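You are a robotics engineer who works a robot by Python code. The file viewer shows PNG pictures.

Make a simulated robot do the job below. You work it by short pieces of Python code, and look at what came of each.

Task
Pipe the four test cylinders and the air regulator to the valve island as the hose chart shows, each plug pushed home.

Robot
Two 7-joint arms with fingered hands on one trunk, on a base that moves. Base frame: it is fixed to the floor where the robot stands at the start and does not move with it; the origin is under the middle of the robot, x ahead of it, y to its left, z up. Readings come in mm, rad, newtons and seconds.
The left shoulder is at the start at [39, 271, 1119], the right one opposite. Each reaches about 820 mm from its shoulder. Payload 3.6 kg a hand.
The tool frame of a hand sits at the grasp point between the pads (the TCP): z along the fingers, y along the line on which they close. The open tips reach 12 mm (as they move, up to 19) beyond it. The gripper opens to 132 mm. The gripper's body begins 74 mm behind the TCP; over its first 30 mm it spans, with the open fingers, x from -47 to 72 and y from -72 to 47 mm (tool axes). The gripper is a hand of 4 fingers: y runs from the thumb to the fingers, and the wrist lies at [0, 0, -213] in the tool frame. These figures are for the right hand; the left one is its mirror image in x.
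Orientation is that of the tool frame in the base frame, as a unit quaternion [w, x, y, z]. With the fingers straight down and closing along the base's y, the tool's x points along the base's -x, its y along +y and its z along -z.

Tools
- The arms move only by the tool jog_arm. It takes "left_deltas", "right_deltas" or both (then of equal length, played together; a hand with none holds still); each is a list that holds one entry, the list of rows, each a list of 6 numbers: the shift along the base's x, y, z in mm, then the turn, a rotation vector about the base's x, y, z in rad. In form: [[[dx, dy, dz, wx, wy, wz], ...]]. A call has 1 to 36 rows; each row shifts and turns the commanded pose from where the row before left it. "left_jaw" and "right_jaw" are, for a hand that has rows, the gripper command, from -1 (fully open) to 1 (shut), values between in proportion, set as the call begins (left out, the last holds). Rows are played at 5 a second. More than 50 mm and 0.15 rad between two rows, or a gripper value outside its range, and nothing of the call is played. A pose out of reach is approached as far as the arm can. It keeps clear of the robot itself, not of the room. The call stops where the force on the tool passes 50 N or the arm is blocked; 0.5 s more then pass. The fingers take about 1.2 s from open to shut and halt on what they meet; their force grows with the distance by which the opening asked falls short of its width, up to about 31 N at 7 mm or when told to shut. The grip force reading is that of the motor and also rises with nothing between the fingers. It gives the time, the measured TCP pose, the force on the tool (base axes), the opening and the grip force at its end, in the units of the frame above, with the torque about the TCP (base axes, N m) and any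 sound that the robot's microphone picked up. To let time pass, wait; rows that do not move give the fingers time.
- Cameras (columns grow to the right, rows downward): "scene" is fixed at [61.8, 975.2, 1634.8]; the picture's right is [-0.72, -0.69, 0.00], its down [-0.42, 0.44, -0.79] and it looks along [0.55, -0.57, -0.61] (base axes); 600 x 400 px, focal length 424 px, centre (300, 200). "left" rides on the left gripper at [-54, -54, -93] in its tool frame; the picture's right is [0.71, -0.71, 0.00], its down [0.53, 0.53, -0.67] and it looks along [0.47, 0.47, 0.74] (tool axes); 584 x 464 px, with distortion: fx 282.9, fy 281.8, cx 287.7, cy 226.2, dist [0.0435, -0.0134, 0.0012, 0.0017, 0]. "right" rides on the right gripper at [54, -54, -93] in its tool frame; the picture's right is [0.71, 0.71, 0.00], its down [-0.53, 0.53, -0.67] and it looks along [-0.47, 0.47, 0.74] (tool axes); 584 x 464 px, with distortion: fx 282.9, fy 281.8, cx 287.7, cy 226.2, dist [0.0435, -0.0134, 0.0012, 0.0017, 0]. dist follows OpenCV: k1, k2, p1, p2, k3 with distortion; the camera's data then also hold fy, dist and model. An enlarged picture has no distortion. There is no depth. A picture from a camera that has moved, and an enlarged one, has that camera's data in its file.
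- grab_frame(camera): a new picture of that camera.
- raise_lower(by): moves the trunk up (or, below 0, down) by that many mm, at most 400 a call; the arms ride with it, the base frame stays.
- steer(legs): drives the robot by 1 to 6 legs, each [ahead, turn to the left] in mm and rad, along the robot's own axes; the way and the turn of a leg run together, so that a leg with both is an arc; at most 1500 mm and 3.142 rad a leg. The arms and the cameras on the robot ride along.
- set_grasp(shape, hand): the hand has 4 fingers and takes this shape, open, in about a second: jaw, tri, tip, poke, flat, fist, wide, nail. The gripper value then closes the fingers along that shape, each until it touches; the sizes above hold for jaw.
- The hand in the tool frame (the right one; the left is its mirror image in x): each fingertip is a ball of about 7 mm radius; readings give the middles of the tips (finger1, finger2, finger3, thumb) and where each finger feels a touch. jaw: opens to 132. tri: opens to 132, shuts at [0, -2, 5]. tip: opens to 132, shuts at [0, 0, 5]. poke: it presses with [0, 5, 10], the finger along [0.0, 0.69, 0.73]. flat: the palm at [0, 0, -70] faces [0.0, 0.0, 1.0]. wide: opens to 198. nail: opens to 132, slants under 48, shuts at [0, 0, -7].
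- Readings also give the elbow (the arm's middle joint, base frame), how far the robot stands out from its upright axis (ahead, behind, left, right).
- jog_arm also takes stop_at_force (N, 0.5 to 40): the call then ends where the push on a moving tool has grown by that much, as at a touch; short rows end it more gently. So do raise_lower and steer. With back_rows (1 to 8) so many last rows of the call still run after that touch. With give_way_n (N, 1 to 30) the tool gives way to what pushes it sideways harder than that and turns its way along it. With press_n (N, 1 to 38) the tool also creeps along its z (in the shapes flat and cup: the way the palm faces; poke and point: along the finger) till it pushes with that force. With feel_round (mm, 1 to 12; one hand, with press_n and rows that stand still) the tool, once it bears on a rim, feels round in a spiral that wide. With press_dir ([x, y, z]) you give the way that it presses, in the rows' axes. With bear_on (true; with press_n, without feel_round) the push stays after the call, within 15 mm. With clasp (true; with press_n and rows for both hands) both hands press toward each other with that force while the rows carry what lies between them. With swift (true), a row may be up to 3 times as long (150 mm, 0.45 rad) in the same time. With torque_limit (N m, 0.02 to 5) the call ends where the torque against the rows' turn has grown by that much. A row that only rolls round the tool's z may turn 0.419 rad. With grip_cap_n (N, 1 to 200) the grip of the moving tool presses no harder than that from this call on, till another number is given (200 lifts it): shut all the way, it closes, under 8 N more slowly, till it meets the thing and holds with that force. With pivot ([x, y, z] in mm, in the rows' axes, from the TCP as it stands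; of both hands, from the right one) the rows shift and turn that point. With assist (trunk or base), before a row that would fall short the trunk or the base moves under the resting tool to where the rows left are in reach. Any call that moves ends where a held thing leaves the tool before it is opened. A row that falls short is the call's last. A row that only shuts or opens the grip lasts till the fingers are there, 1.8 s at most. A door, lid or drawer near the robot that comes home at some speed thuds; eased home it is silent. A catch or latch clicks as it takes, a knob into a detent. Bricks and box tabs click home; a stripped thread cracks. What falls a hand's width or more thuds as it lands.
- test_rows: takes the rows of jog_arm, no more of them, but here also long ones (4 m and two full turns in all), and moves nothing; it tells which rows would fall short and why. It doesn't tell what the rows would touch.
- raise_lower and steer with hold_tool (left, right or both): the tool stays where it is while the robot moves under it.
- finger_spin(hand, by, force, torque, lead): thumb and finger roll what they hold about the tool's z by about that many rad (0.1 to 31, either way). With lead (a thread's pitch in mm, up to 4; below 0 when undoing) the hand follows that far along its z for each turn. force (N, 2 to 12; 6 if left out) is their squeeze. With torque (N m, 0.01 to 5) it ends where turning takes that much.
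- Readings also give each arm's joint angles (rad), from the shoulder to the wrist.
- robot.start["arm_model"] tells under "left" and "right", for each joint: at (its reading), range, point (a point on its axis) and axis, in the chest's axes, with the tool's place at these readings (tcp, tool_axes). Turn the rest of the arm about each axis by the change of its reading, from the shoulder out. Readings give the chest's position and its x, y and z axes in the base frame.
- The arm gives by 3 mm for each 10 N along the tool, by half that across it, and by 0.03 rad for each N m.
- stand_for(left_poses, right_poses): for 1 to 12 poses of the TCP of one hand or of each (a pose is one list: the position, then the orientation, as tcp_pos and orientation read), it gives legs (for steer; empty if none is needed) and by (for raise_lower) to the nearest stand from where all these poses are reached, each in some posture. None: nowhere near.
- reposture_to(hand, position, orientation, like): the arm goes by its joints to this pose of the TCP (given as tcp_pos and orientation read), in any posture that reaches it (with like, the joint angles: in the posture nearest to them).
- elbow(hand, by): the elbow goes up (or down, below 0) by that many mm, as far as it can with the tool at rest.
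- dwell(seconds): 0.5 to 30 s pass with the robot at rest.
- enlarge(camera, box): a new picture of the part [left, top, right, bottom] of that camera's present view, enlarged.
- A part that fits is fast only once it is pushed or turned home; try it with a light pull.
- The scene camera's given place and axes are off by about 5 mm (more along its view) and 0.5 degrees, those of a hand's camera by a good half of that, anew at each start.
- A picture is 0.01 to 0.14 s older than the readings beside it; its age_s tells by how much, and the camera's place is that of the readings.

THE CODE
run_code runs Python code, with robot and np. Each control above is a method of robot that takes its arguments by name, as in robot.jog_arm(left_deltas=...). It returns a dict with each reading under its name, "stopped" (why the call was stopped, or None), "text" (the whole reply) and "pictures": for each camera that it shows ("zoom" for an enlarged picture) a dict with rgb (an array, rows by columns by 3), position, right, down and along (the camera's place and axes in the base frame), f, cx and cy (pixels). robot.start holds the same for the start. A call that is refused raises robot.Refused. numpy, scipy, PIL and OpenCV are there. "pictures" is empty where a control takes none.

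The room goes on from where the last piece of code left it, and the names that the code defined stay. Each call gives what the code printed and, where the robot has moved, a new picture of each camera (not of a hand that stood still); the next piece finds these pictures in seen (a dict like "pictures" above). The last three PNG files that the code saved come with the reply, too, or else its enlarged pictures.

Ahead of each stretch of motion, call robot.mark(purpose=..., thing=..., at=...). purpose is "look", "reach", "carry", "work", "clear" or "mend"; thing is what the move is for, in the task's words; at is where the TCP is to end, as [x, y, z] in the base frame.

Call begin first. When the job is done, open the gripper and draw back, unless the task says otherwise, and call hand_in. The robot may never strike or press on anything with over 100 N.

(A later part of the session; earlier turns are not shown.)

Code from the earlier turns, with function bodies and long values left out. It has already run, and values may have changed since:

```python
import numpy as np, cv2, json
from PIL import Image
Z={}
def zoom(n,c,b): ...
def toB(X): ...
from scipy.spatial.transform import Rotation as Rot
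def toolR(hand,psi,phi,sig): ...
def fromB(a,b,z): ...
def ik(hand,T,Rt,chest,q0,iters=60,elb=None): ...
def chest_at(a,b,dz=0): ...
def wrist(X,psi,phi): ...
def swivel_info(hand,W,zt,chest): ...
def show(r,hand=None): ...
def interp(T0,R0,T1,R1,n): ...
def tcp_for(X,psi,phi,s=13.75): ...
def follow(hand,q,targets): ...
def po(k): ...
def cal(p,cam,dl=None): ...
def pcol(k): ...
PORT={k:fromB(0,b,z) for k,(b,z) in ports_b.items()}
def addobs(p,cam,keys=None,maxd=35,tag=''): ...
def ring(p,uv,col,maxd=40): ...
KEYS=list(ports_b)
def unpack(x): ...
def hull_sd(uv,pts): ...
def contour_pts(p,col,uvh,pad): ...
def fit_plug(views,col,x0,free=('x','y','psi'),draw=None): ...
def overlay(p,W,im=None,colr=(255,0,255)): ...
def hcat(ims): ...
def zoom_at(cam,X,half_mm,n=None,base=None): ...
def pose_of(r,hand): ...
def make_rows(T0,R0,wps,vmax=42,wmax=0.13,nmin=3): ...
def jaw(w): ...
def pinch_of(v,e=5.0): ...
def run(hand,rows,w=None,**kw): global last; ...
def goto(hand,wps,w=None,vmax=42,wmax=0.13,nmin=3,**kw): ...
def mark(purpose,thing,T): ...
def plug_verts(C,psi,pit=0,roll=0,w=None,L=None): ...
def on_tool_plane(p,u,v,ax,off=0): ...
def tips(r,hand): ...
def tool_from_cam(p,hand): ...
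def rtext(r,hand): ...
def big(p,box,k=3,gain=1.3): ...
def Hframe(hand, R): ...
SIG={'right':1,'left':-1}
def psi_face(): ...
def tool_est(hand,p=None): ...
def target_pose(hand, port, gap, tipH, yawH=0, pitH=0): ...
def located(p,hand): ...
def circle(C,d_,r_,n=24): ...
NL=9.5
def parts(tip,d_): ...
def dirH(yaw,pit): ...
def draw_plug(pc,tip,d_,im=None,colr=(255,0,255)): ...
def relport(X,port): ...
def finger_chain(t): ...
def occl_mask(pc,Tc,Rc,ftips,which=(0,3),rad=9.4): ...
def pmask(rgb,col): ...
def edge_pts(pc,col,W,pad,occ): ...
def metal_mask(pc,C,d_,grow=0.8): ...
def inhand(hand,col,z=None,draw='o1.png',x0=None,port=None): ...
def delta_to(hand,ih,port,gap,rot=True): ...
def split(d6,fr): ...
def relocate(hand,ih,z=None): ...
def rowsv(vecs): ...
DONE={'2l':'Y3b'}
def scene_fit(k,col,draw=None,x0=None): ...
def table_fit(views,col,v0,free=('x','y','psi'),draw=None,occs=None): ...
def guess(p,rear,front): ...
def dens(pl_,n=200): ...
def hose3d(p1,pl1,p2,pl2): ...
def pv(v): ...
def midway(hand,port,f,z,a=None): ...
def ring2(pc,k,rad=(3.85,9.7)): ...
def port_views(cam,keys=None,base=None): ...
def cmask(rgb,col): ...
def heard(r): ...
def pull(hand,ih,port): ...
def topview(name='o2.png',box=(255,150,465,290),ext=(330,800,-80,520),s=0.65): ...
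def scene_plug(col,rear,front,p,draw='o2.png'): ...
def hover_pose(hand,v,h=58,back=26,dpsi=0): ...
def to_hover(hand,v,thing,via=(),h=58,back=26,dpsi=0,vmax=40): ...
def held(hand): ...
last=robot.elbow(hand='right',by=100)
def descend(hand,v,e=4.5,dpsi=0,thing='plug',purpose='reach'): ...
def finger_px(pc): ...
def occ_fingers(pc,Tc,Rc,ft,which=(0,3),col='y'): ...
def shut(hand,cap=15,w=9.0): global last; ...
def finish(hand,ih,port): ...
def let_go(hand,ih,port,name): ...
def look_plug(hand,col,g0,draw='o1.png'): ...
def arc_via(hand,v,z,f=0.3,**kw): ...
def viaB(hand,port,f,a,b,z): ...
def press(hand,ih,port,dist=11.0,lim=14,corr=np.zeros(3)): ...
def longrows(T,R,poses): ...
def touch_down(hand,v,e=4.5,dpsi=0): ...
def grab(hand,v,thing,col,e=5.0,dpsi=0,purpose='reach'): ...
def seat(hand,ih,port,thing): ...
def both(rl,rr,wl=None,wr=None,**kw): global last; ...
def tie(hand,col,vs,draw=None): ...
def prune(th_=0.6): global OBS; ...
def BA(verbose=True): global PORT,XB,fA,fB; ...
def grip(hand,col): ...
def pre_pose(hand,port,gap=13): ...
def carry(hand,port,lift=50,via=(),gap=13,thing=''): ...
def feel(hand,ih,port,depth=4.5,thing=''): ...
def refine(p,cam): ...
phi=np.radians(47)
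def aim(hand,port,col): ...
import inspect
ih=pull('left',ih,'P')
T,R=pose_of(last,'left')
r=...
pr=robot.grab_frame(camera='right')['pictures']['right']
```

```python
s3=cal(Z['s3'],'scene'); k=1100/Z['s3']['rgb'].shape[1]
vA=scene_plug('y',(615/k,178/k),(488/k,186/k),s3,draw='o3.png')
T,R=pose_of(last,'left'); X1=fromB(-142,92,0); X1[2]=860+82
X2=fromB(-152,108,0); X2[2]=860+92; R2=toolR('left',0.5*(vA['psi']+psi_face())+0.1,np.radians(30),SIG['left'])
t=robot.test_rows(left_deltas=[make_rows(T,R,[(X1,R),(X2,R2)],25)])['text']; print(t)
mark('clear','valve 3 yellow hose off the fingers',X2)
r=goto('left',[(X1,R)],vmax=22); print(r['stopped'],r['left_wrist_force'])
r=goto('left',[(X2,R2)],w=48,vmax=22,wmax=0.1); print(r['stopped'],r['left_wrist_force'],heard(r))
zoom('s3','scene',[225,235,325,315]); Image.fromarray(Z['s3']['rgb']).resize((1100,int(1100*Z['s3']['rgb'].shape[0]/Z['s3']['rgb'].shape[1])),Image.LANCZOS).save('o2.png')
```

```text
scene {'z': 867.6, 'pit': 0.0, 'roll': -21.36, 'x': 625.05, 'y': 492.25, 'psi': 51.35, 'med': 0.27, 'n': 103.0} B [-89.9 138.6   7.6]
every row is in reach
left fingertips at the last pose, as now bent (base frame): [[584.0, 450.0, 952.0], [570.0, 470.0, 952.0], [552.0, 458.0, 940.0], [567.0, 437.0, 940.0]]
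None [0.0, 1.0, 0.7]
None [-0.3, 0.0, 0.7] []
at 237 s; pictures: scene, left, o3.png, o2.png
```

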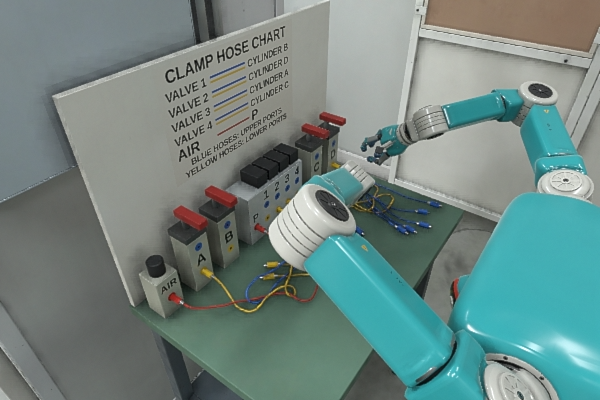

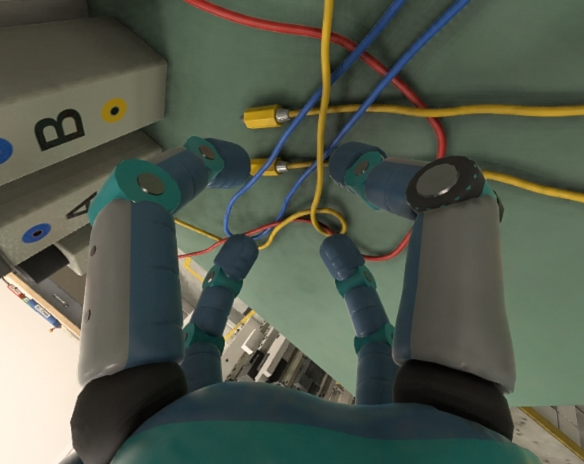

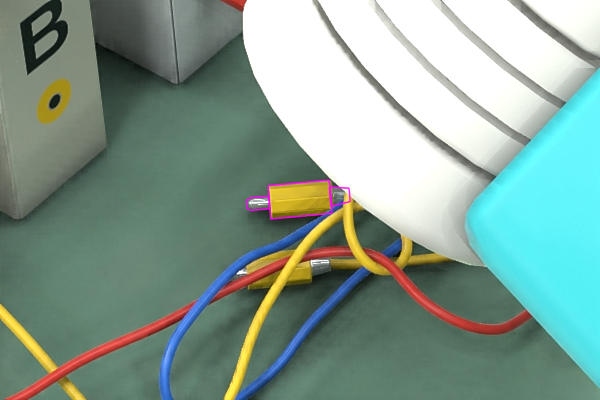

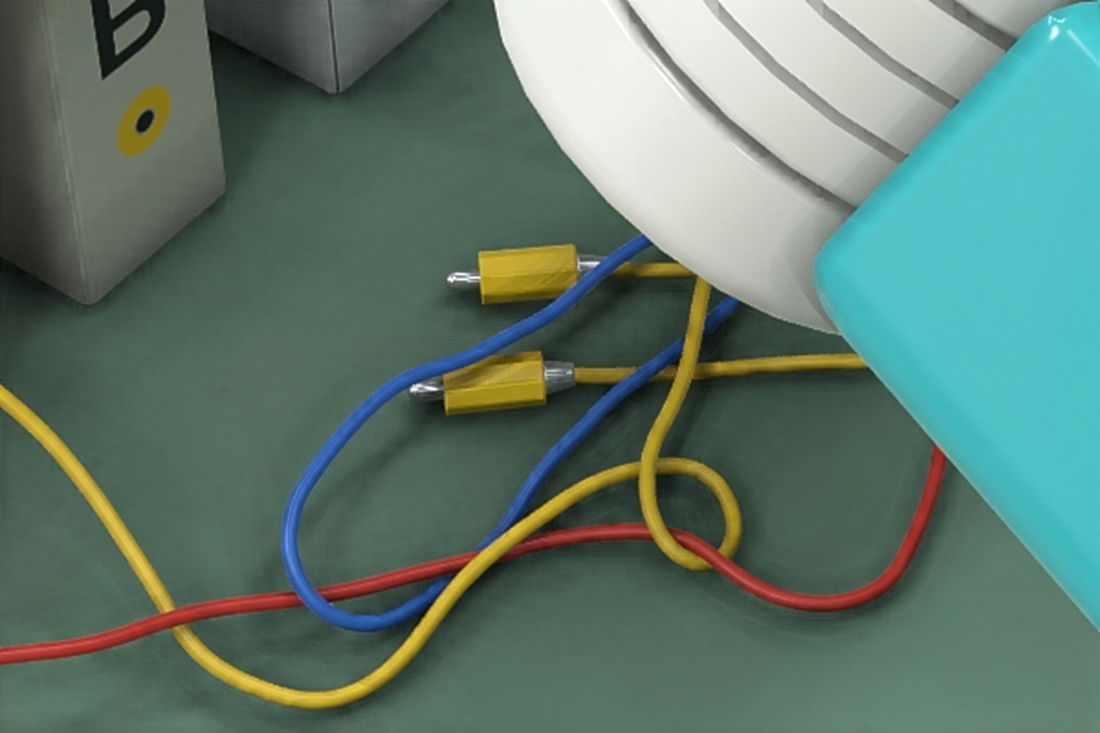

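```python
port_views('left')
zl=zoom('l1','left',[210,20,430,260]); Image.fromarray(big(zl,[0,0,zl['rgb'].shape[1],zl['rgb'].shape[0]],2,1.1)).save('o1.png')
z3=Z['s3']; print(z3['rgb'].shape, zl['rgb'].shape)
vA=look_plug('left','y',vA,draw='o2.png')
s3=cal(Z['s3'],'scene'); k=1100/Z['s3']['rgb'].shape[1]
vB=scene_plug('y',(545/k,378/k),(445/k,390/k),s3,draw='o3.png')
```

```text
left [('Au', [-1.0, 0.8], 1.0, np.float64(0.96)), ('Bl', [-0.1, 1.6], 1.0, np.float64(0.99))]
(400, 600, 3) (462, 584, 3)
{'z': 867.6, 'pit': 0.0, 'roll': -11.33, 'x': 625.21, 'y': 491.82, 'psi': 50.47, 'med': 0.12, 'n': 401.0} B [-89.8 138.1   7.6]
scene {'z': 867.6, 'pit': 0.0, 'roll': -19.64, 'x': 602.73, 'y': 524.49, 'psi': 52.76, 'med': 0.15, 'n': 89.0} B [-107.7  173.5    7.6]
at 237 s; pictures: o1.png, o2.png, o3.png
```

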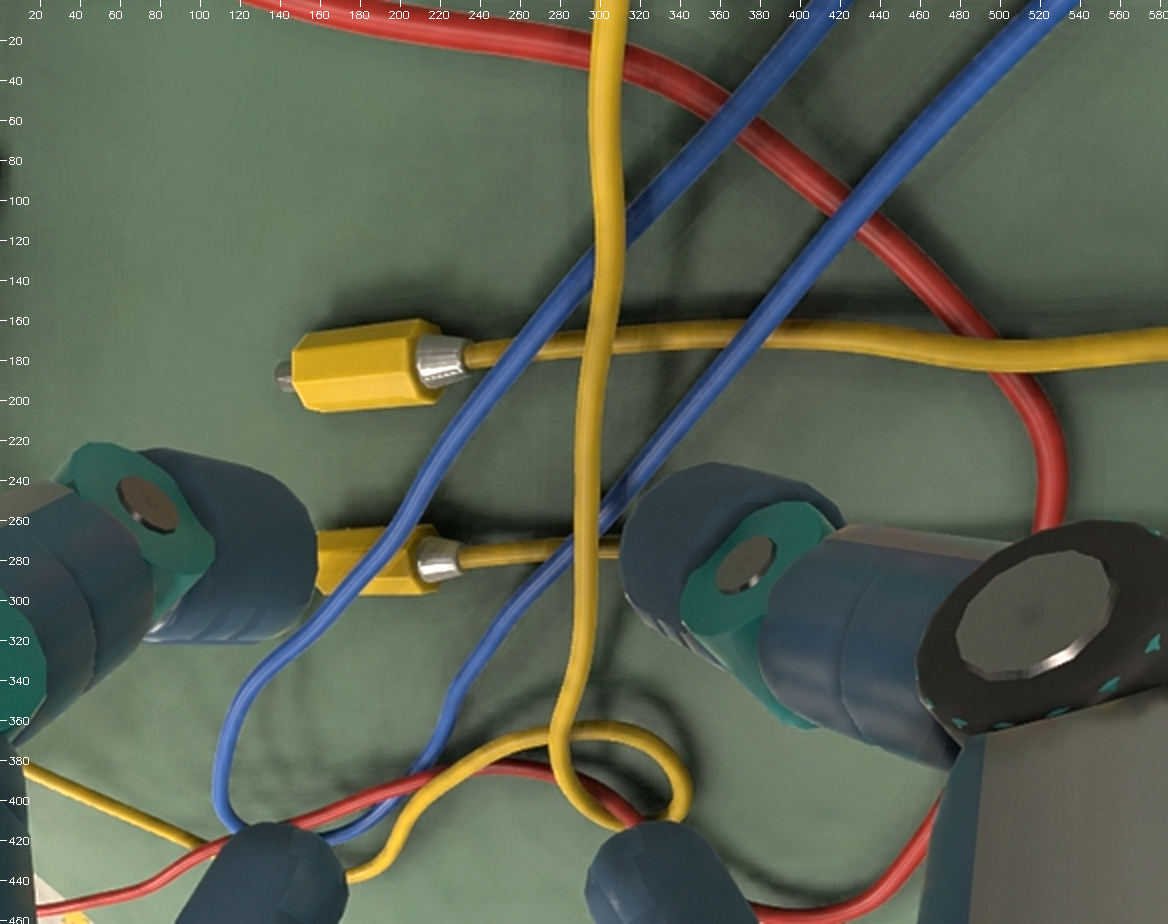

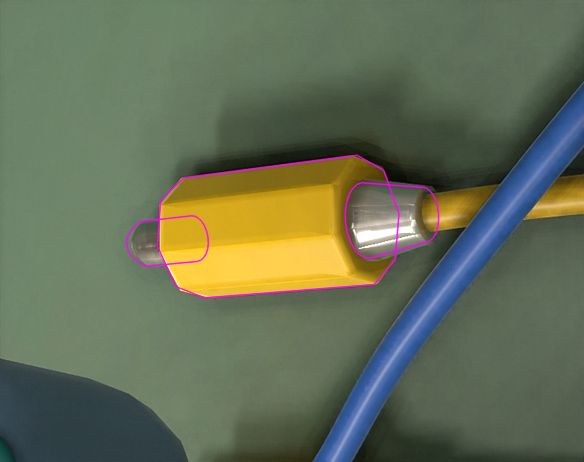

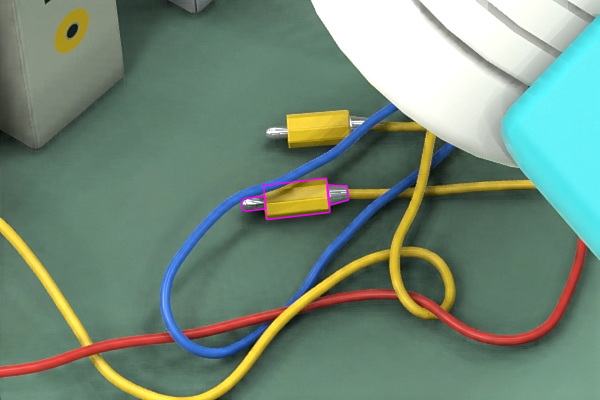

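```python
pl,_,_,_=located(Z['l1'],'left'); k=1100/600
bl_l=[(345,75),(320,105),(290,138),(262,168),(235,205),(215,238),(198,268),(175,295),(150,320),(128,338),(113,365)]
bl_s=[(x/k,y/k) for x,y in [(650,238),(615,258),(590,278),(565,303),(540,320),(500,340),(460,358),(420,372),(385,392),(350,425),(315,470),(293,515),(290,560)]]
Hb=hose3d(pl,bl_l,s3,bl_s)
def relp(v,X):
    d=np.array([np.cos(v['psi']),np.sin(v['psi']),0]); n=np.array([-d[1],d[0],0]); P=np.atleast_2d(X)-pinch_of(v,5); return np.c_[P@d,P@n,P[:,2]]
print(relp(vA,Hb)); print(relp(vB,Hb))
y_l=[(305,40),(304,90),(302,140),(297,190),(294,240),(293,290),(290,330),(281,365),(284,390)]
y_s=[(x/k,y/k) for x,y in [(703,278),(697,320),(690,360),(675,400),(657,435),(648,470),(648,500),(660,535),(690,562)]]
Hy=hose3d(pl,y_l,s3,y_s); print(relp(vA,Hy))
```

```text
[-113.7  103.8    1.4] 8.4
[-113.1  111.8   11.9] 2.1
[-112.9  123.9   18.7] 0.0
[-112.7  137.5   20.9] 0.1
[-112.   153.4   20.4] 0.1
[-109.6  169.2   22.7] 0.1
[-106.   185.6   26.3] 0.1
[-91.6 233.7   3. ] 0.0
[-100.1  222.9   28.7] 0.6
[[-33.1  -8.9  -6.2]
 [-27.3  -3.5   4.3]
 [-18.9   5.3  11.1]
 [ -9.5  15.1  13.3]
 [  1.8  26.3  12.8]
 [ 14.4  36.3  15.1]
 [ 28.1  45.8  18.7]
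 [ 71.4  71.3  -4.6]
 [ 57.8  69.1  21.1]]
[[-45.9 -45.   -6.2]
 [-39.8 -39.7   4.3]
 [-31.1 -31.3  11.1]
 [-21.3 -21.9  13.3]
 [ -9.6 -11.1  12.8]
 [  3.4  -1.7  15.1]
 [ 17.5   7.3  18.7]
 [ 61.8  31.1  -4.6]
 [ 48.1  29.4  21.1]]
[-125.6  112.1    8.1] 3.1
[-135.2  120.    18.7] 0.1
[-144.4  134.8   19.2] 0.0
[-151.6  163.2    3. ] 0.0
[-157.5  155.5   29.3] 0.0
[-165.3  182.5   11.6] 0.0
[[-36.2   5.3   0.5]
 [-37.9  17.6  11.1]
 [-34.5  34.7  11.6]
 [-20.6  60.4  -4.6]
 [-30.1  58.8  21.7]
 [-17.5  83.9   4. ]]
at 237 s; pictures: none, as the robot has not moved
```

```python
def touch_down(hand,v,e=4.5,dpsi=0,prof=(1,0,0,0)):
    psi=v['psi']+dpsi; Rg=toolR(hand,psi,phi,SIG[hand]); Tg=tcp_for(pinch_of(v,e),psi,phi,s=13.7)
    Te,Re=tool_est(hand); d=Tg-Te; rv=Rot.from_matrix(Rg@Re.T).as_rotvec(); h=max(-d[2]-2.0,3)
    if np.linalg.norm(rv)<0.012: rv*=0
    d_=dirH(psi,0); ax=(d@d_)*d_; lat=d-ax; lat[2]=0
    rows=[]
    for i,f in enumerate((.2,.3,.3,.2)):
        s=ax*prof[i]+(lat if i==0 else 0)+np.array([0,0,-h*f]); rows.append([float(x) for x in [*s,*(rv if i==0 else rv*0)]])
    rows+=rowsv([[0,0,-1.0]]*8)
    r=run(hand,rows,stop_at_force=2.5); print(r['stopped'],[l for l in r['text'].split('\n') if 'reach' in l]); Te,Re=tool_est(hand)
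    tz=(Te+np.array(r[hand+'_fingertips'])@Re.T)[2:,2]; dd=Te-Tg
    print('down: axial %.1f lateral %.1f up %.1f'%(dd@d_,dd[1]*d_[0]-dd[0]*d_[1],dd[2]),'F',r[hand+'_wrist_force'],'touch',r.get(hand+'_touch'),'rear tips z',tz); return tz.mean()
def grab(hand,v,thing,col,e=5.0,dpsi=0,purpose='reach',lead=0,via=()):
    psi=v['psi']+dpsi; Rg=toolR(hand,psi,phi,SIG[hand]); Tg=tcp_for(pinch_of(v,e),psi,phi,s=13.7); mark(purpose,thing,Tg)
    run(hand,make_rows(v['Tc'],v['Rc'],list(via)+[(Tg+[0,0,17]+dirH(psi,0)*lead,Rg)],vmax=22),w=29)
    tz=touch_down(hand,v,e,dpsi,prof=(0,.3,.45,.25) if lead else (1,0,0,0))
    if tz>v['z']+3.0: print('tips too high',tz); return False
    return grip(hand,col)
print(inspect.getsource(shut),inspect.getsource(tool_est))
Rg=toolR('left',vA['psi'],phi,SIG['left']); Tg=tcp_for(pinch_of(vA,5),vA['psi'],phi,s=13.7)
via=[(Tg+[0,0,42]+dirH(vA['psi'],0)*4,Rg)]
print(robot.test_rows(left_deltas=[make_rows(*pose_of(last,'left'),via+[(Tg,Rg)],22)])['text'])
ok=grab('left',vA,'yellow hose plug for valve 1 lower','y',lead=7,via=via); print(ok)
```

```text
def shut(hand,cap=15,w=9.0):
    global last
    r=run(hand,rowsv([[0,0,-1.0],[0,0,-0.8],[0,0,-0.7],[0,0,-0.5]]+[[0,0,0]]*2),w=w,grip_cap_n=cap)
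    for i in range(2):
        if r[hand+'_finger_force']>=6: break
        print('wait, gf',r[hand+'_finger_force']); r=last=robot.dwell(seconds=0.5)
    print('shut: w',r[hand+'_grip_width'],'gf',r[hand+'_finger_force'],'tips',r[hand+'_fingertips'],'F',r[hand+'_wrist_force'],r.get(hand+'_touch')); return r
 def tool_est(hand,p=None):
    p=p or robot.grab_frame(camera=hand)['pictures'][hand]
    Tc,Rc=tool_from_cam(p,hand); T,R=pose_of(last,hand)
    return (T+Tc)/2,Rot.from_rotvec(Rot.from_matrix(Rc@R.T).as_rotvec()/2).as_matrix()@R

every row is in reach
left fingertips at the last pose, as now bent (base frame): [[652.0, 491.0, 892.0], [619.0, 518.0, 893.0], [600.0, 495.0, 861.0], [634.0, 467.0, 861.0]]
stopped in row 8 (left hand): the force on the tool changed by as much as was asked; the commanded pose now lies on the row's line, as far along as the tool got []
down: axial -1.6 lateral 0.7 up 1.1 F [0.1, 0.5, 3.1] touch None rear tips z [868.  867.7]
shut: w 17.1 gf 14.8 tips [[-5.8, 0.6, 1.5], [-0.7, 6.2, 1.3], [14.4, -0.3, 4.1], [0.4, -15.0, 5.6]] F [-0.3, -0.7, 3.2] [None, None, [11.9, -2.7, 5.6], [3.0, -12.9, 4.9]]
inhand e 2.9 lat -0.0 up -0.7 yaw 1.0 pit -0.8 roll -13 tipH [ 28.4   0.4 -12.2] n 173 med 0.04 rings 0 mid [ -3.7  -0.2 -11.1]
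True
at 243 s; pictures: scene, left, o3.png
```

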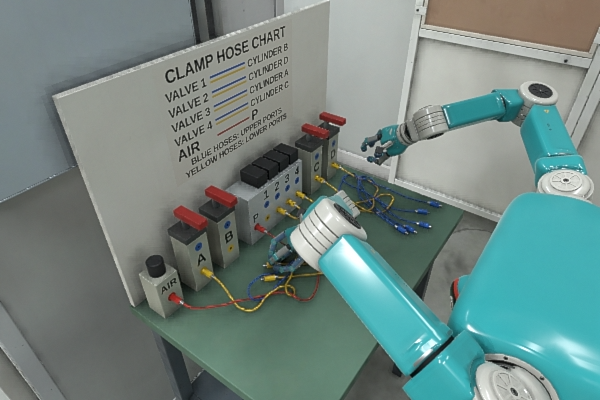

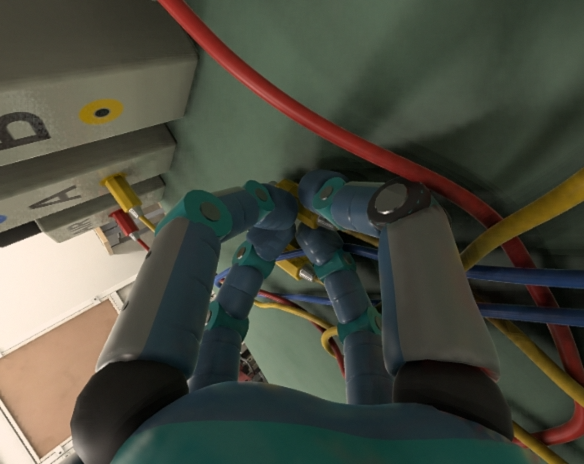

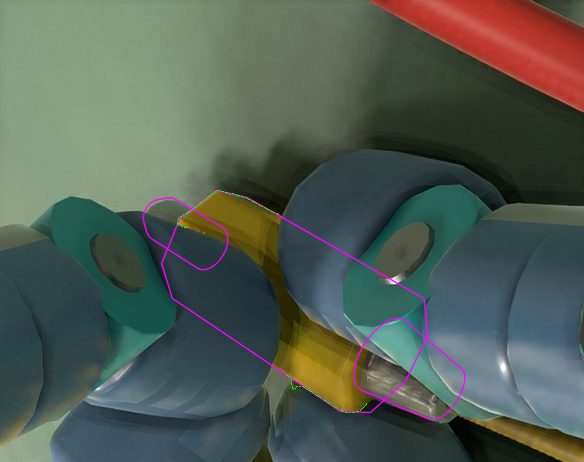

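```python
via=[viaB('left','1l',0.3,-80,112,860+70),viaB('left','1l',0.75,-60,62,860+76)]
r=carry('left','1l',lift=45,via=via,thing='yellow hose plug to valve 1 lower port')
if r and held('left'): ih=aim('left','1l','y')
```

```text
carried: None [] gf 7.2 tips [[14.3, -0.1, 5.3], [0.4, -15.0, 5.6]] F [0.0, 0.0, 0.0] q [2.004, 0.264, -1.929, 1.318, -1.99, 0.963, -0.606] elbow [379.2, 600.2, 1192.0] []
left [('Bl', [-2.2, -0.1], 1.0, np.float64(0.99)), ('1l', [-0.3, -0.1], 0.6, np.float64(0.98)), ('1u', [-0.4, -0.5], 0.6, np.float64(0.97)), ('2u', [0.2, -0.5], 1.0, np.float64(0.98))]
inhand e 3.2 lat -0.1 up -1.6 yaw 0.7 pit 2.4 roll -15 tipH [ 28.6   0.2 -11.7] n 176 med 0.04 rings 4 mid [ -3.2  -0.1 -11.4]
tip rel port [-12.1   0.9  -2.9]
at 245 s; pictures: scene, left, o1.png
```

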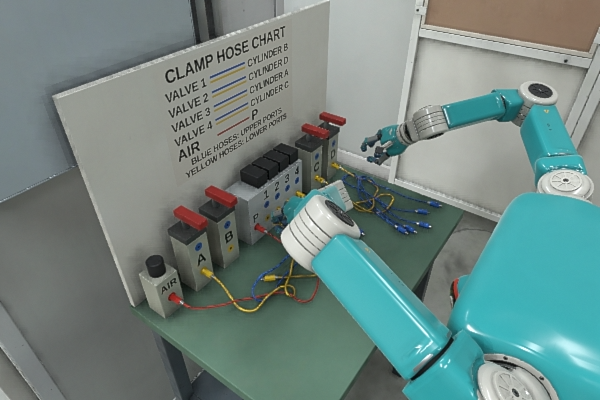

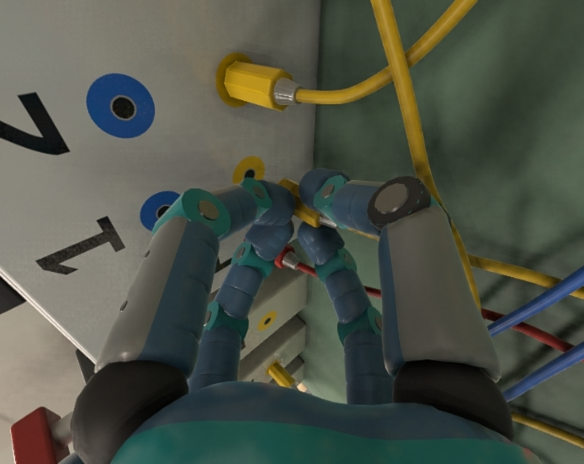

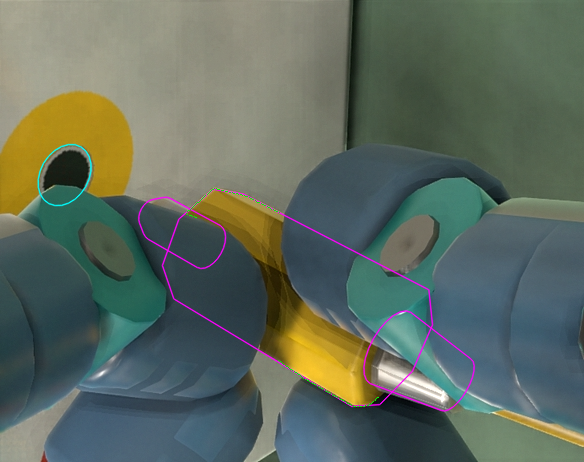

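```python
def finish(hand,ih,port):
    e=relport(ih['tip'],port); F=max(-np.array(last[hand+'_wrist_force'])@fA,0)
    ih=press(hand,ih,port,dist=float(16.5-e[0]-0.45*F),lim=16)
    if not ih['snap']: print('no snap'); return ih,False
    ih=pull(hand,ih,port); return ih,ih['pull']>2
def pull(hand,ih,port):
    dist=0.55*max(ih['F'],0)+3.2
    r=run(hand,rowsv([-fA*dist*f for f in (.35,.35,.2,.1,0,0)])); F=np.array(r[hand+'_mean force'])
    port_views(hand,keys=[k for k in KEYS if k!=port]); ih=relocate(hand,ih); e=relport(ih['tip'],port)
    ih['pull']=float(F@fA); ih['room']=float(ih['tipH'][0]-e[0])
    print('pull: F',F,'along %.1f'%ih['pull'],heard(r),'tip rel port',e,'room %.1f'%ih['room'])
    Image.fromarray(draw_plug(ih['pc'],PORT[port]+fA*NL,fA)).save('o1.png'); return ih
ih,ok=seat('left',ih,'1l','yellow hose plug into valve 1 lower port'); print(ok)
zoom('s3','scene',[225,235,325,315]); Image.fromarray(Z['s3']['rgb']).resize((1100,int(1100*Z['s3']['rgb'].shape[0]/Z['s3']['rgb'].shape[1])),Image.LANCZOS).save('o2.png')
```

```text
corr [9.8 0.4 4.5] [-0.9  3.1  0.2] angle 3.2
feel: None F [-2.9, 0.6, -0.5] []
left [('Bl', [0.9, -0.7], 1.0, np.float64(1.0)), ('1l', [0.9, -0.6], 0.5, np.float64(0.99)), ('2u', [1.1, -0.6], 1.0, np.float64(0.99))]
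tip rel port [ 2.6 -0.1  1.4]
press: None F [-10.5   0.8  -1.6] ['heard: snap'] gf 15.1 [[14.3, -0.1, 5.3], [-0.1, -12.8, 4.4]]
left [('Bl', [-5.3, 1.0], 0.5, np.float64(1.01)), ('2u', [-1.4, 0.2], 1.0, np.float64(0.97))]
tip rel port [11.6 -1.   0.7]
left [('Bl', [1.9, -1.1], 1.0, np.float64(1.0)), ('2u', [0.6, -0.6], 1.0, np.float64(1.0))]
pull: F [ 2.8 -0.6 -0.9] along 2.7 [] tip rel port [9.6 0.4 0.9] room 19.0
True
at 251 s; pictures: scene, left, o1.png, o2.png
```

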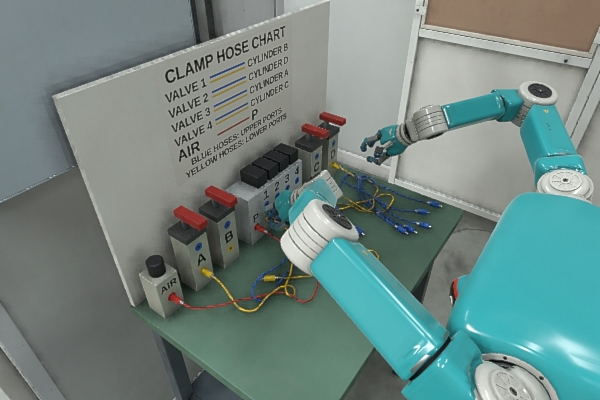

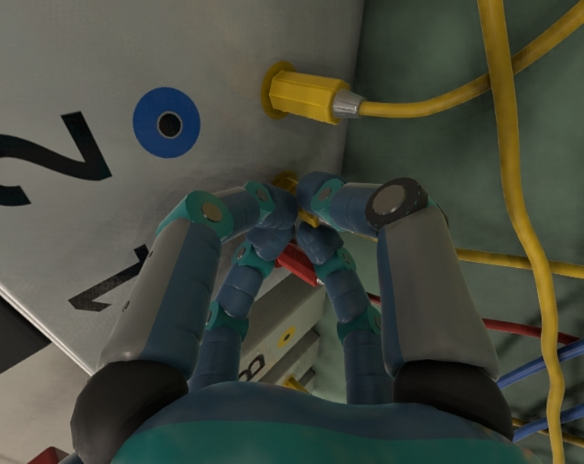

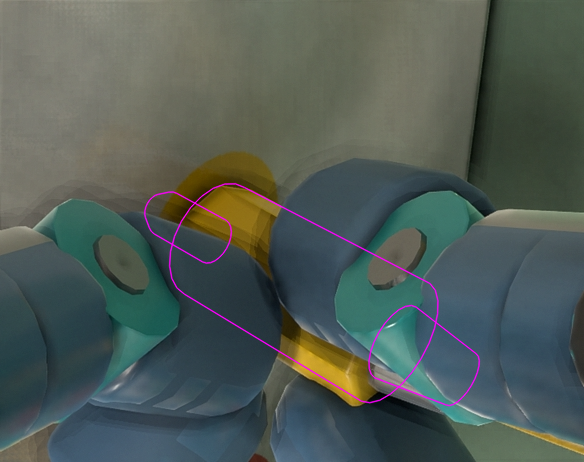

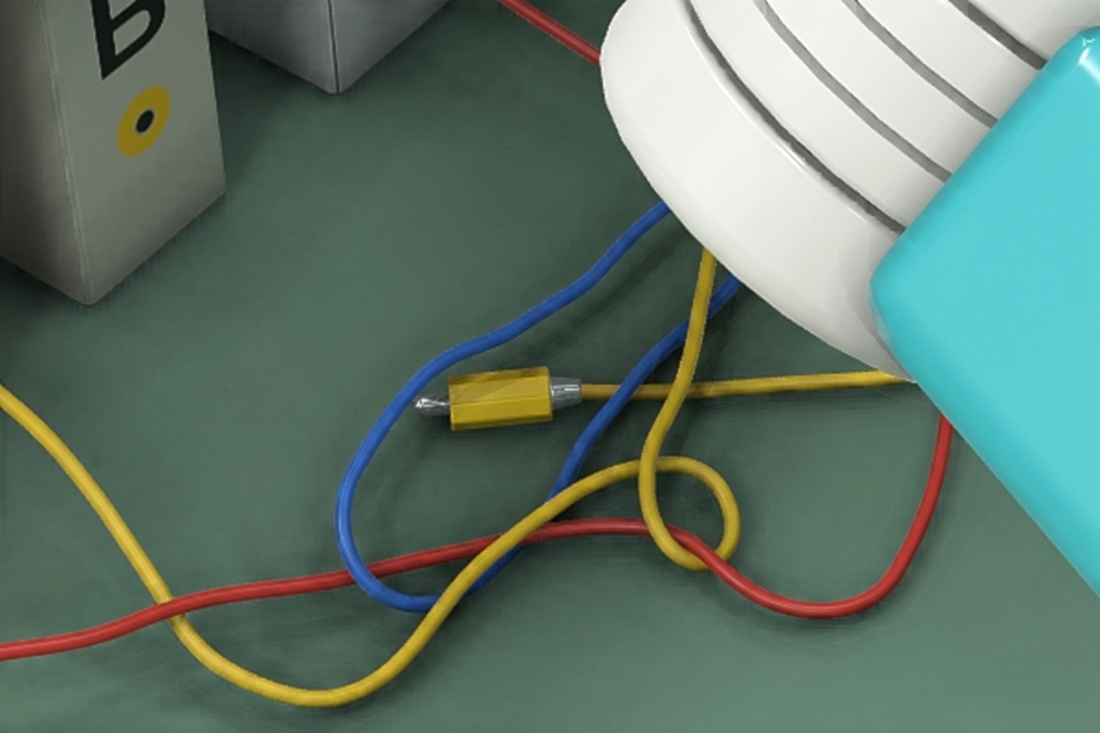

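```python
s3=cal(Z['s3'],'scene'); k=1100/600
vB=scene_plug('y',(552/k,393/k),(450/k,403/k),s3,draw='o3.png')
let_go('left',ih,'1l','Y2a')
via=[arc_via('left',vB,860+100,0.35,h=62,back=26)]
r=to_hover('left',vB,'yellow hose plug for cylinder B lower',via=via,h=62,back=26)
port_views('left'); vB=look_plug('left','y',vB,draw='o3.png')
zl=zoom('l1','left',[180,40,420,280]); Image.fromarray(big(zl,[0,0,zl['rgb'].shape[1],zl['rgb'].shape[0]],2,1.1)).save('o1.png')
zoom('s3','scene',[225,235,325,315]); Image.fromarray(big(Z['s3'],[0,0,600,400],2,1.1)).save('o2.png')
```

```text
scene {'z': 867.6, 'pit': 0.0, 'roll': -19.51, 'x': 597.8, 'y': 527.03, 'psi': 52.34, 'med': 0.18, 'n': 109.0} B [-112.3  176.7    7.6]
let go: None [-0.1, 0.1, 0.4] [] 29.8
stopped: None t 254.5
left tcp [579.9, 505.3, 942.6] B [-132.9  157.5   82.6] F [-0.3, 0.1, 0.1] w 29.8 gf 0.0 q [2.133, 0.318, -1.946, 1.531, -1.637, 1.491, -0.026] elb [366.0, 601.6, 1236.6]
   tips [[-20.6, -0.4, 5.1], [-0.4, 21.3, 5.5], [21.0, 0.2, 6.2], [0.2, -21.9, 5.5]] []
left [('Au', [0.7, -0.6], 1.0, np.float64(0.97))]
{'z': 867.6, 'pit': 0.0, 'roll': -28.2, 'x': 598.55, 'y': 527.42, 'psi': 51.26, 'med': 0.06, 'n': 393.0} B [-111.5  177.     7.6]
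at 255 s; pictures: scene, left, o3.png, o1.png, o2.png
```

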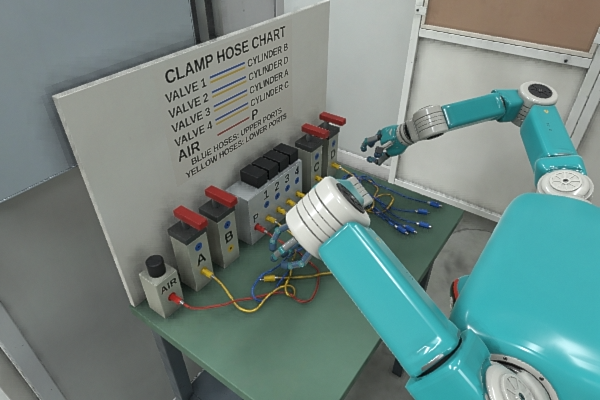

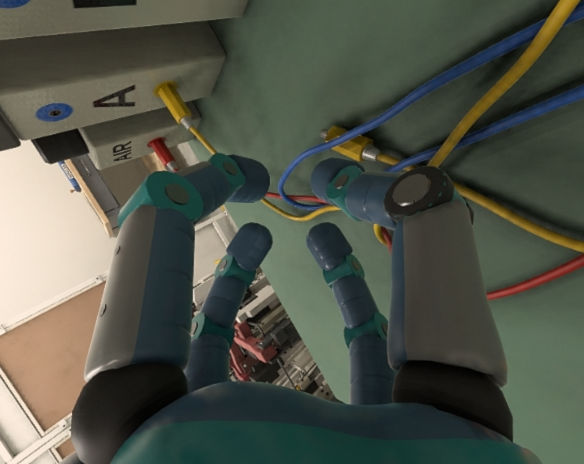

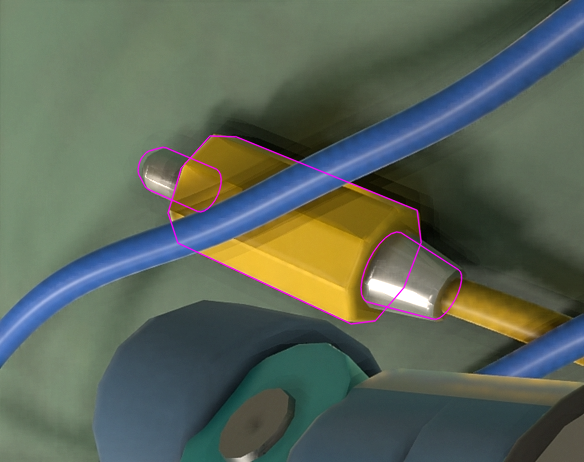

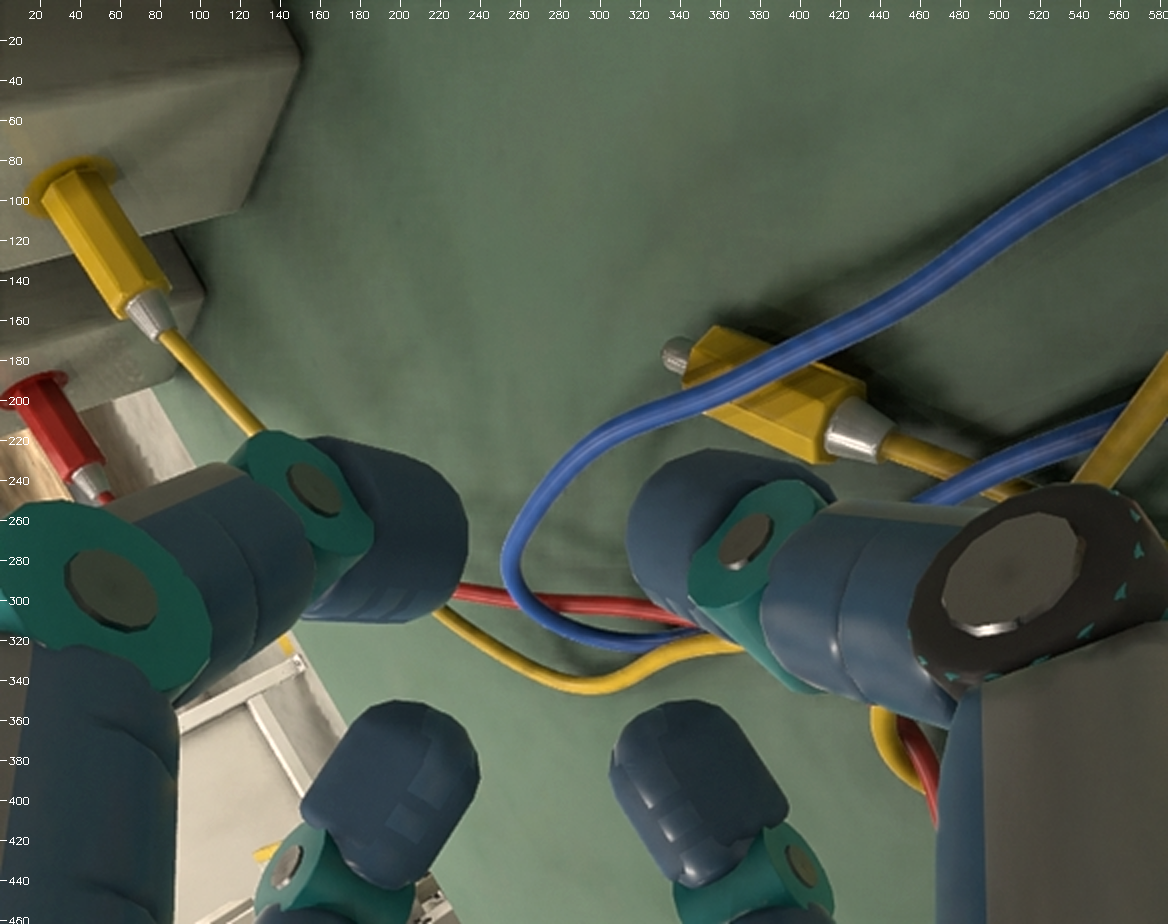

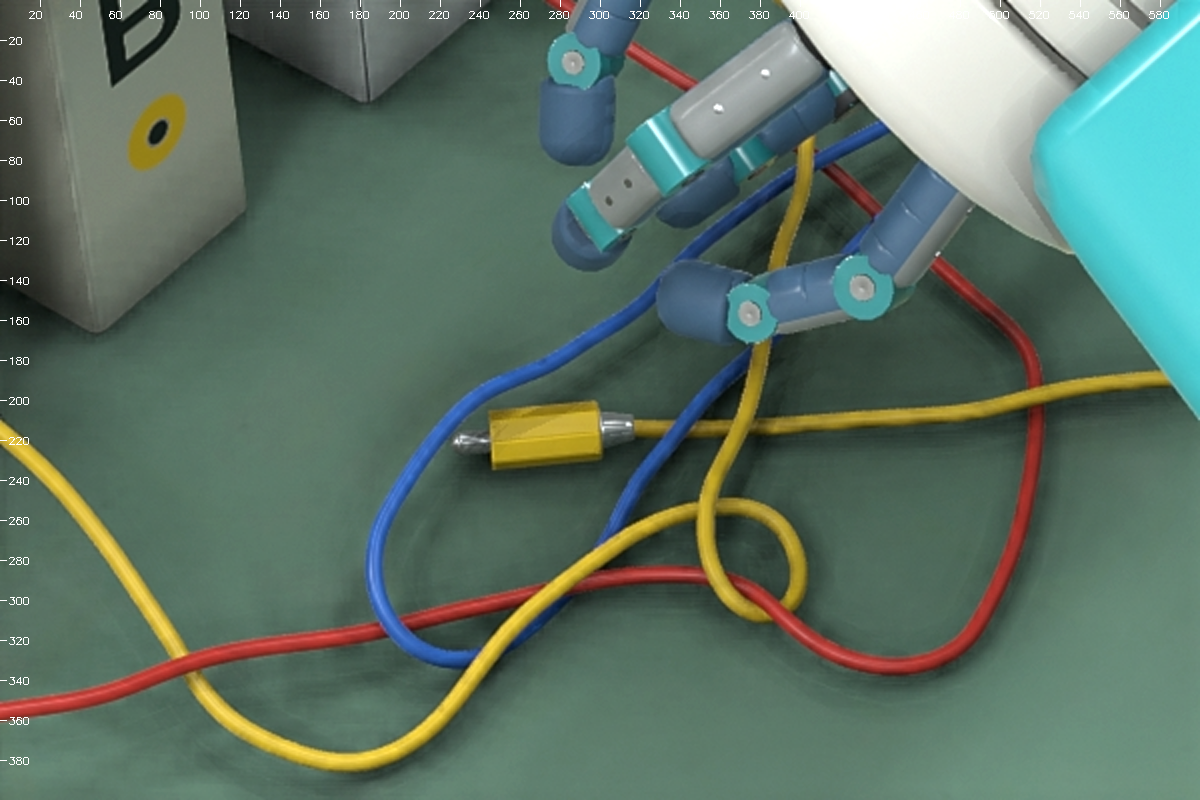

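```python
pl,_,_,_=located(Z['l1'],'left'); s3=cal(Z['s3'],'scene')
bl_l=[(560,78),(520,100),(480,128),(440,155),(400,175),(370,190),(340,202),(310,212),(285,230),(265,255),(255,280),(265,305),(295,320)]
bl_s=[(400,85),(370,105),(345,125),(325,148),(300,165),(275,181),(255,188),(238,197),(222,215),(205,237),(193,257),(187,280),(190,300),(200,318),(220,329),(240,328)]
Hb=hose3d(pl,bl_l,s3,bl_s); print(relp(vB,Hb))
br_l=[(560,210),(530,220),(500,232),(480,242),(465,250)]
br_s=[(375,177),(355,195),(340,213),(325,233),(313,250),(305,268)]
Hr=hose3d(pl,br_l,s3,br_s); print(relp(vB,Hr))
y_l=[(580,187),(560,215),(545,238)]
y_s=[(403,70),(400,100),(390,130),(381,170),(376,195),(368,220),(356,245),(353,265)]
Hy=hose3d(pl,y_l,s3,y_s); print(relp(vB,Hy))
```

```text
[-112.1  111.8   22.8] 0.2
[-111.1  120.9   21.7] 0.0
[-111.   133.3   18.6] 0.2
[-111.3  144.2   20.8] 0.0
[-109.9  156.2   22.5] 0.2
[-108.7  166.8   23.5] 0.2
[-106.9  176.8   25.9] 0.2
[-104.3  187.8   28.2] 0.1
[-103.1  209.7   22.7] 0.0
[-106.7  220.7   27.4] 0.9
[-112.2  233.2   28.2] 0.0
[-122.2  245.7   21.6] 0.1
[-130.3  183.4   55.6] 0.0
[[-37.7 -46.8  15.2]
 [-30.7 -40.8  14.1]
 [-22.1 -31.9  11. ]
 [-14.8 -23.9  13.2]
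 [ -5.4 -16.1  14.9]
 [  2.7  -9.3  15.9]
 [ 11.   -3.3  18.3]
 [ 20.4   2.8  20.6]
 [ 36.4  17.9  15.1]
 [ 41.4  28.3  19.8]
 [ 46.   41.2  20.6]
 [ 47.4  57.2  14. ]
 [ -1.4  17.6  48. ]]
[-137.   129.7   10.3] 0.1
[-136.3  137.5   10.1] 0.0
[-136.   146.9    9.1] 0.0
[-136.3  154.4    8. ] 0.0
[-136.7  160.5    7.3] 0.0
[[-43.3 -16.6   2.7]
 [-37.4 -11.4   2.5]
 [-30.7  -4.8   1.5]
 [-25.8   0.8   0.4]
 [-21.9   5.5  -0.3]]
[-133.3  119.    19.1] 1.8
[-136.6  122.9   23.6] 1.5
[-143.6  143.1   -1.7] 0.3
[[-48.1 -26.8  11.5]
 [-47.8 -21.8  16. ]
 [-38.8  -2.4  -9.3]]
at 255 s; pictures: none, as the robot has not moved
```

```python
def fB3(a,b,z): X=fromB(a,b,0); X[2]=860+z; return X
T,R=pose_of(last,'left'); zt=R[:,2]
P0=fB3(-134,149,40)-5*zt; P1=fB3(-130,149,24)-5*zt; P2=fB3(-72,154,26)-5*zt
Rg=toolR('left',vB['psi'],phi,SIG['left']); Tg=tcp_for(pinch_of(vB,5),vB['psi'],phi,s=13.7)
mark('work','blue strand off the yellow plug',P2)
r=goto('left',[(P0,R),(P1,R)],w=5,vmax=13,grip_cap_n=3); print(r['stopped'],r['left_wrist_force'],r['left_grip_width'],toB(r['left_tcp_pos']))
r=goto('left',[(P2,R)],vmax=16); print(r['stopped'],r['left_wrist_force'],r['left_grip_width'],toB(r['left_tcp_pos']))
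zoom('s4','scene',[225,235,325,315]); Image.fromarray(big(Z['s4'],[0,0,600,400],2,1.1)).save('o1.png')
mark('reach','yellow hose plug for cylinder B lower',Tg)
r=goto('left',[(P2-fA*22+[0,0,6],R),(Tg+[0,0,34]-dirH(vB['psi'],0)*8,Rg)],w=29,vmax=20,grip_cap_n=15); print(r['stopped'],r['left_wrist_force'],r['left_grip_width'])
zoom('s3','scene',[225,235,325,315]); Image.fromarray(big(Z['s3'],[0,0,600,400],2,1.1)).save('o2.png')
```

```text
None [-0.7, 0.4, 0.2] 4.8 [-129.4  146.5  -16.2]
None [-1.1, -0.1, -0.2] 4.8 [-75.2 150.5 -13.3]
None [-0.2, -0.7, 0.8] 27.8
at 263 s; pictures: scene, left, o1.png, o2.png
```

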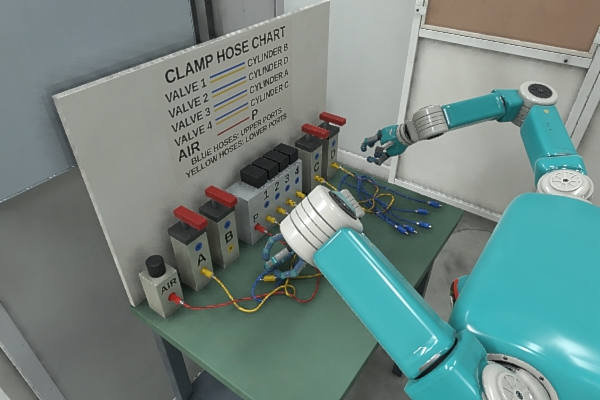

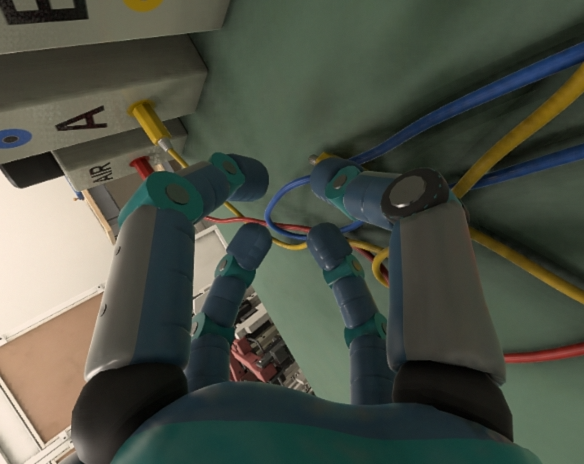

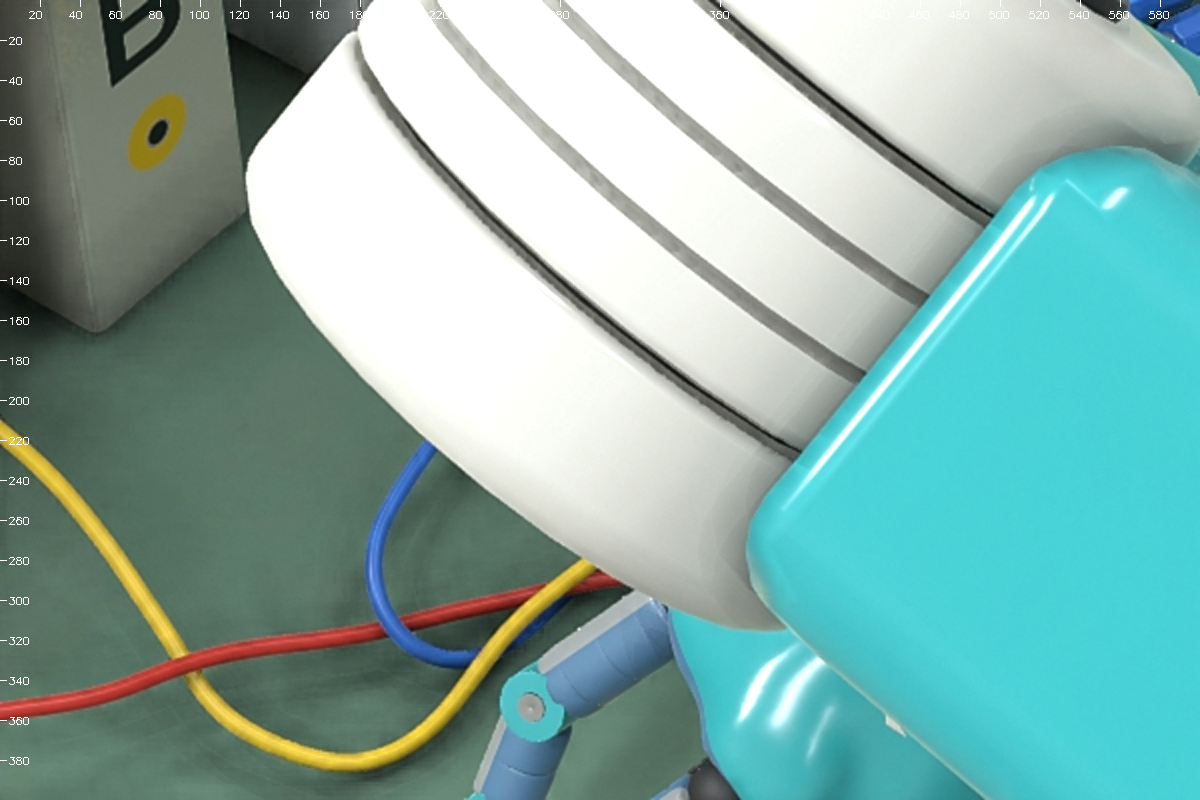

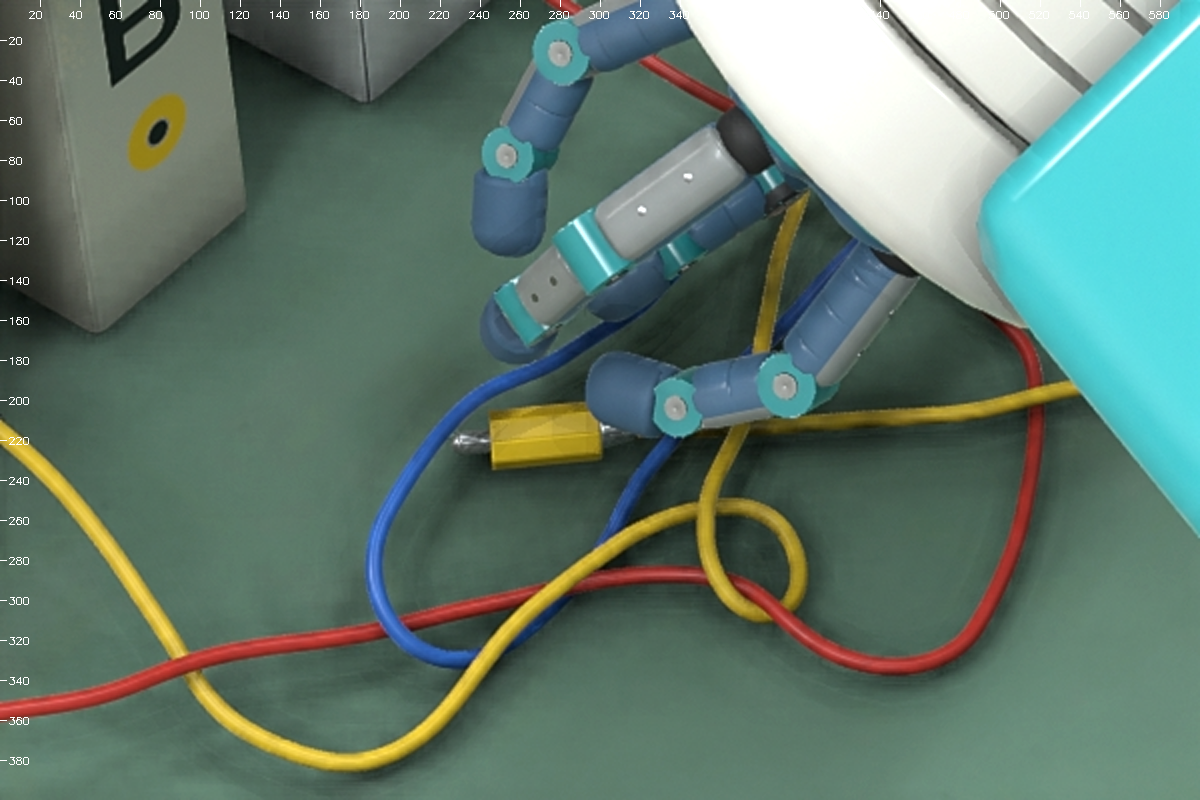

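```python
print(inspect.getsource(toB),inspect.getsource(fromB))
import types, builtins
def gnames(code):
    s=set(code.co_names)
    for c in code.co_consts:
        if isinstance(c,types.CodeType): s|=gnames(c)
    return s
import dis
def gl(code):
    s={i.argval for i in dis.get_instructions(code) if i.opname in('LOAD_GLOBAL','LOAD_NAME')}
    for c in code.co_consts:
        if isinstance(c,types.CodeType): s|=gl(c)
    return s
used={}
for n_,f_ in list(globals().items()):
    if isinstance(f_,types.FunctionType) and f_.__code__.co_filename.startswith('code'):
        for g_ in gl(f_.__code__):
            if g_ in globals() and not callable(globals()[g_]) and not isinstance(globals()[g_],types.ModuleType): used.setdefault(g_,[]).append(n_)
for g_,v_ in used.items(): print(g_,v_[:8])
print(P0,P1,P2,zt)
```

```text
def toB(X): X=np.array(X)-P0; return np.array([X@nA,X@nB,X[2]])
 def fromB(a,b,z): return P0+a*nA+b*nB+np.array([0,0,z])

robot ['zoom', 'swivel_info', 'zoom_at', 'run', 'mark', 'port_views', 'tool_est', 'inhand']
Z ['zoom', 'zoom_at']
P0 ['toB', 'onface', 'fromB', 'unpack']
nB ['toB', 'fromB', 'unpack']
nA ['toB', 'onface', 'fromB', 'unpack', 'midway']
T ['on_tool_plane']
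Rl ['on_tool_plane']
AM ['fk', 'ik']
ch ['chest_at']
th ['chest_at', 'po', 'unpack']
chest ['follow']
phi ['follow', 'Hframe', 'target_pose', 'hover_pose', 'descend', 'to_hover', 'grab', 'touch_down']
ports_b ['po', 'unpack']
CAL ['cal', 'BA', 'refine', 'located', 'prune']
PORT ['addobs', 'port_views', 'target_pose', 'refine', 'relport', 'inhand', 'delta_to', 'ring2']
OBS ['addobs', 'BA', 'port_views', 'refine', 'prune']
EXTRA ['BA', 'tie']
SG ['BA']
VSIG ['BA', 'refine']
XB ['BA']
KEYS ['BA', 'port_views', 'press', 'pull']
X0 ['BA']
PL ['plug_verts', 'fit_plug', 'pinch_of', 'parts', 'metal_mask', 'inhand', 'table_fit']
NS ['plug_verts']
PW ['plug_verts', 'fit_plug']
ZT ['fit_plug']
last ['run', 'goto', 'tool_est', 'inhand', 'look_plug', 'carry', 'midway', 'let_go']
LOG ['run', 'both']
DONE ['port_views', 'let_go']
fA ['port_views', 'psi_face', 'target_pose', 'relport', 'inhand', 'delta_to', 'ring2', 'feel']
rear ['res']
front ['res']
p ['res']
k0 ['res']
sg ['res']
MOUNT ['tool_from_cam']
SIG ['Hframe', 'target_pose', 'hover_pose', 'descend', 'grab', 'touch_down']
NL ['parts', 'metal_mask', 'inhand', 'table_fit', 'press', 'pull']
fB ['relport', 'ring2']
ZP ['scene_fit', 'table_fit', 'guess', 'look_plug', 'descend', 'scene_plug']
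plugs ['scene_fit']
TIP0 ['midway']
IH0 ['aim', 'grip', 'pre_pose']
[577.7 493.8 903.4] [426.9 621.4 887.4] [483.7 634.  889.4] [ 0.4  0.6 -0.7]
at 263 s; pictures: none, as the robot has not moved
```

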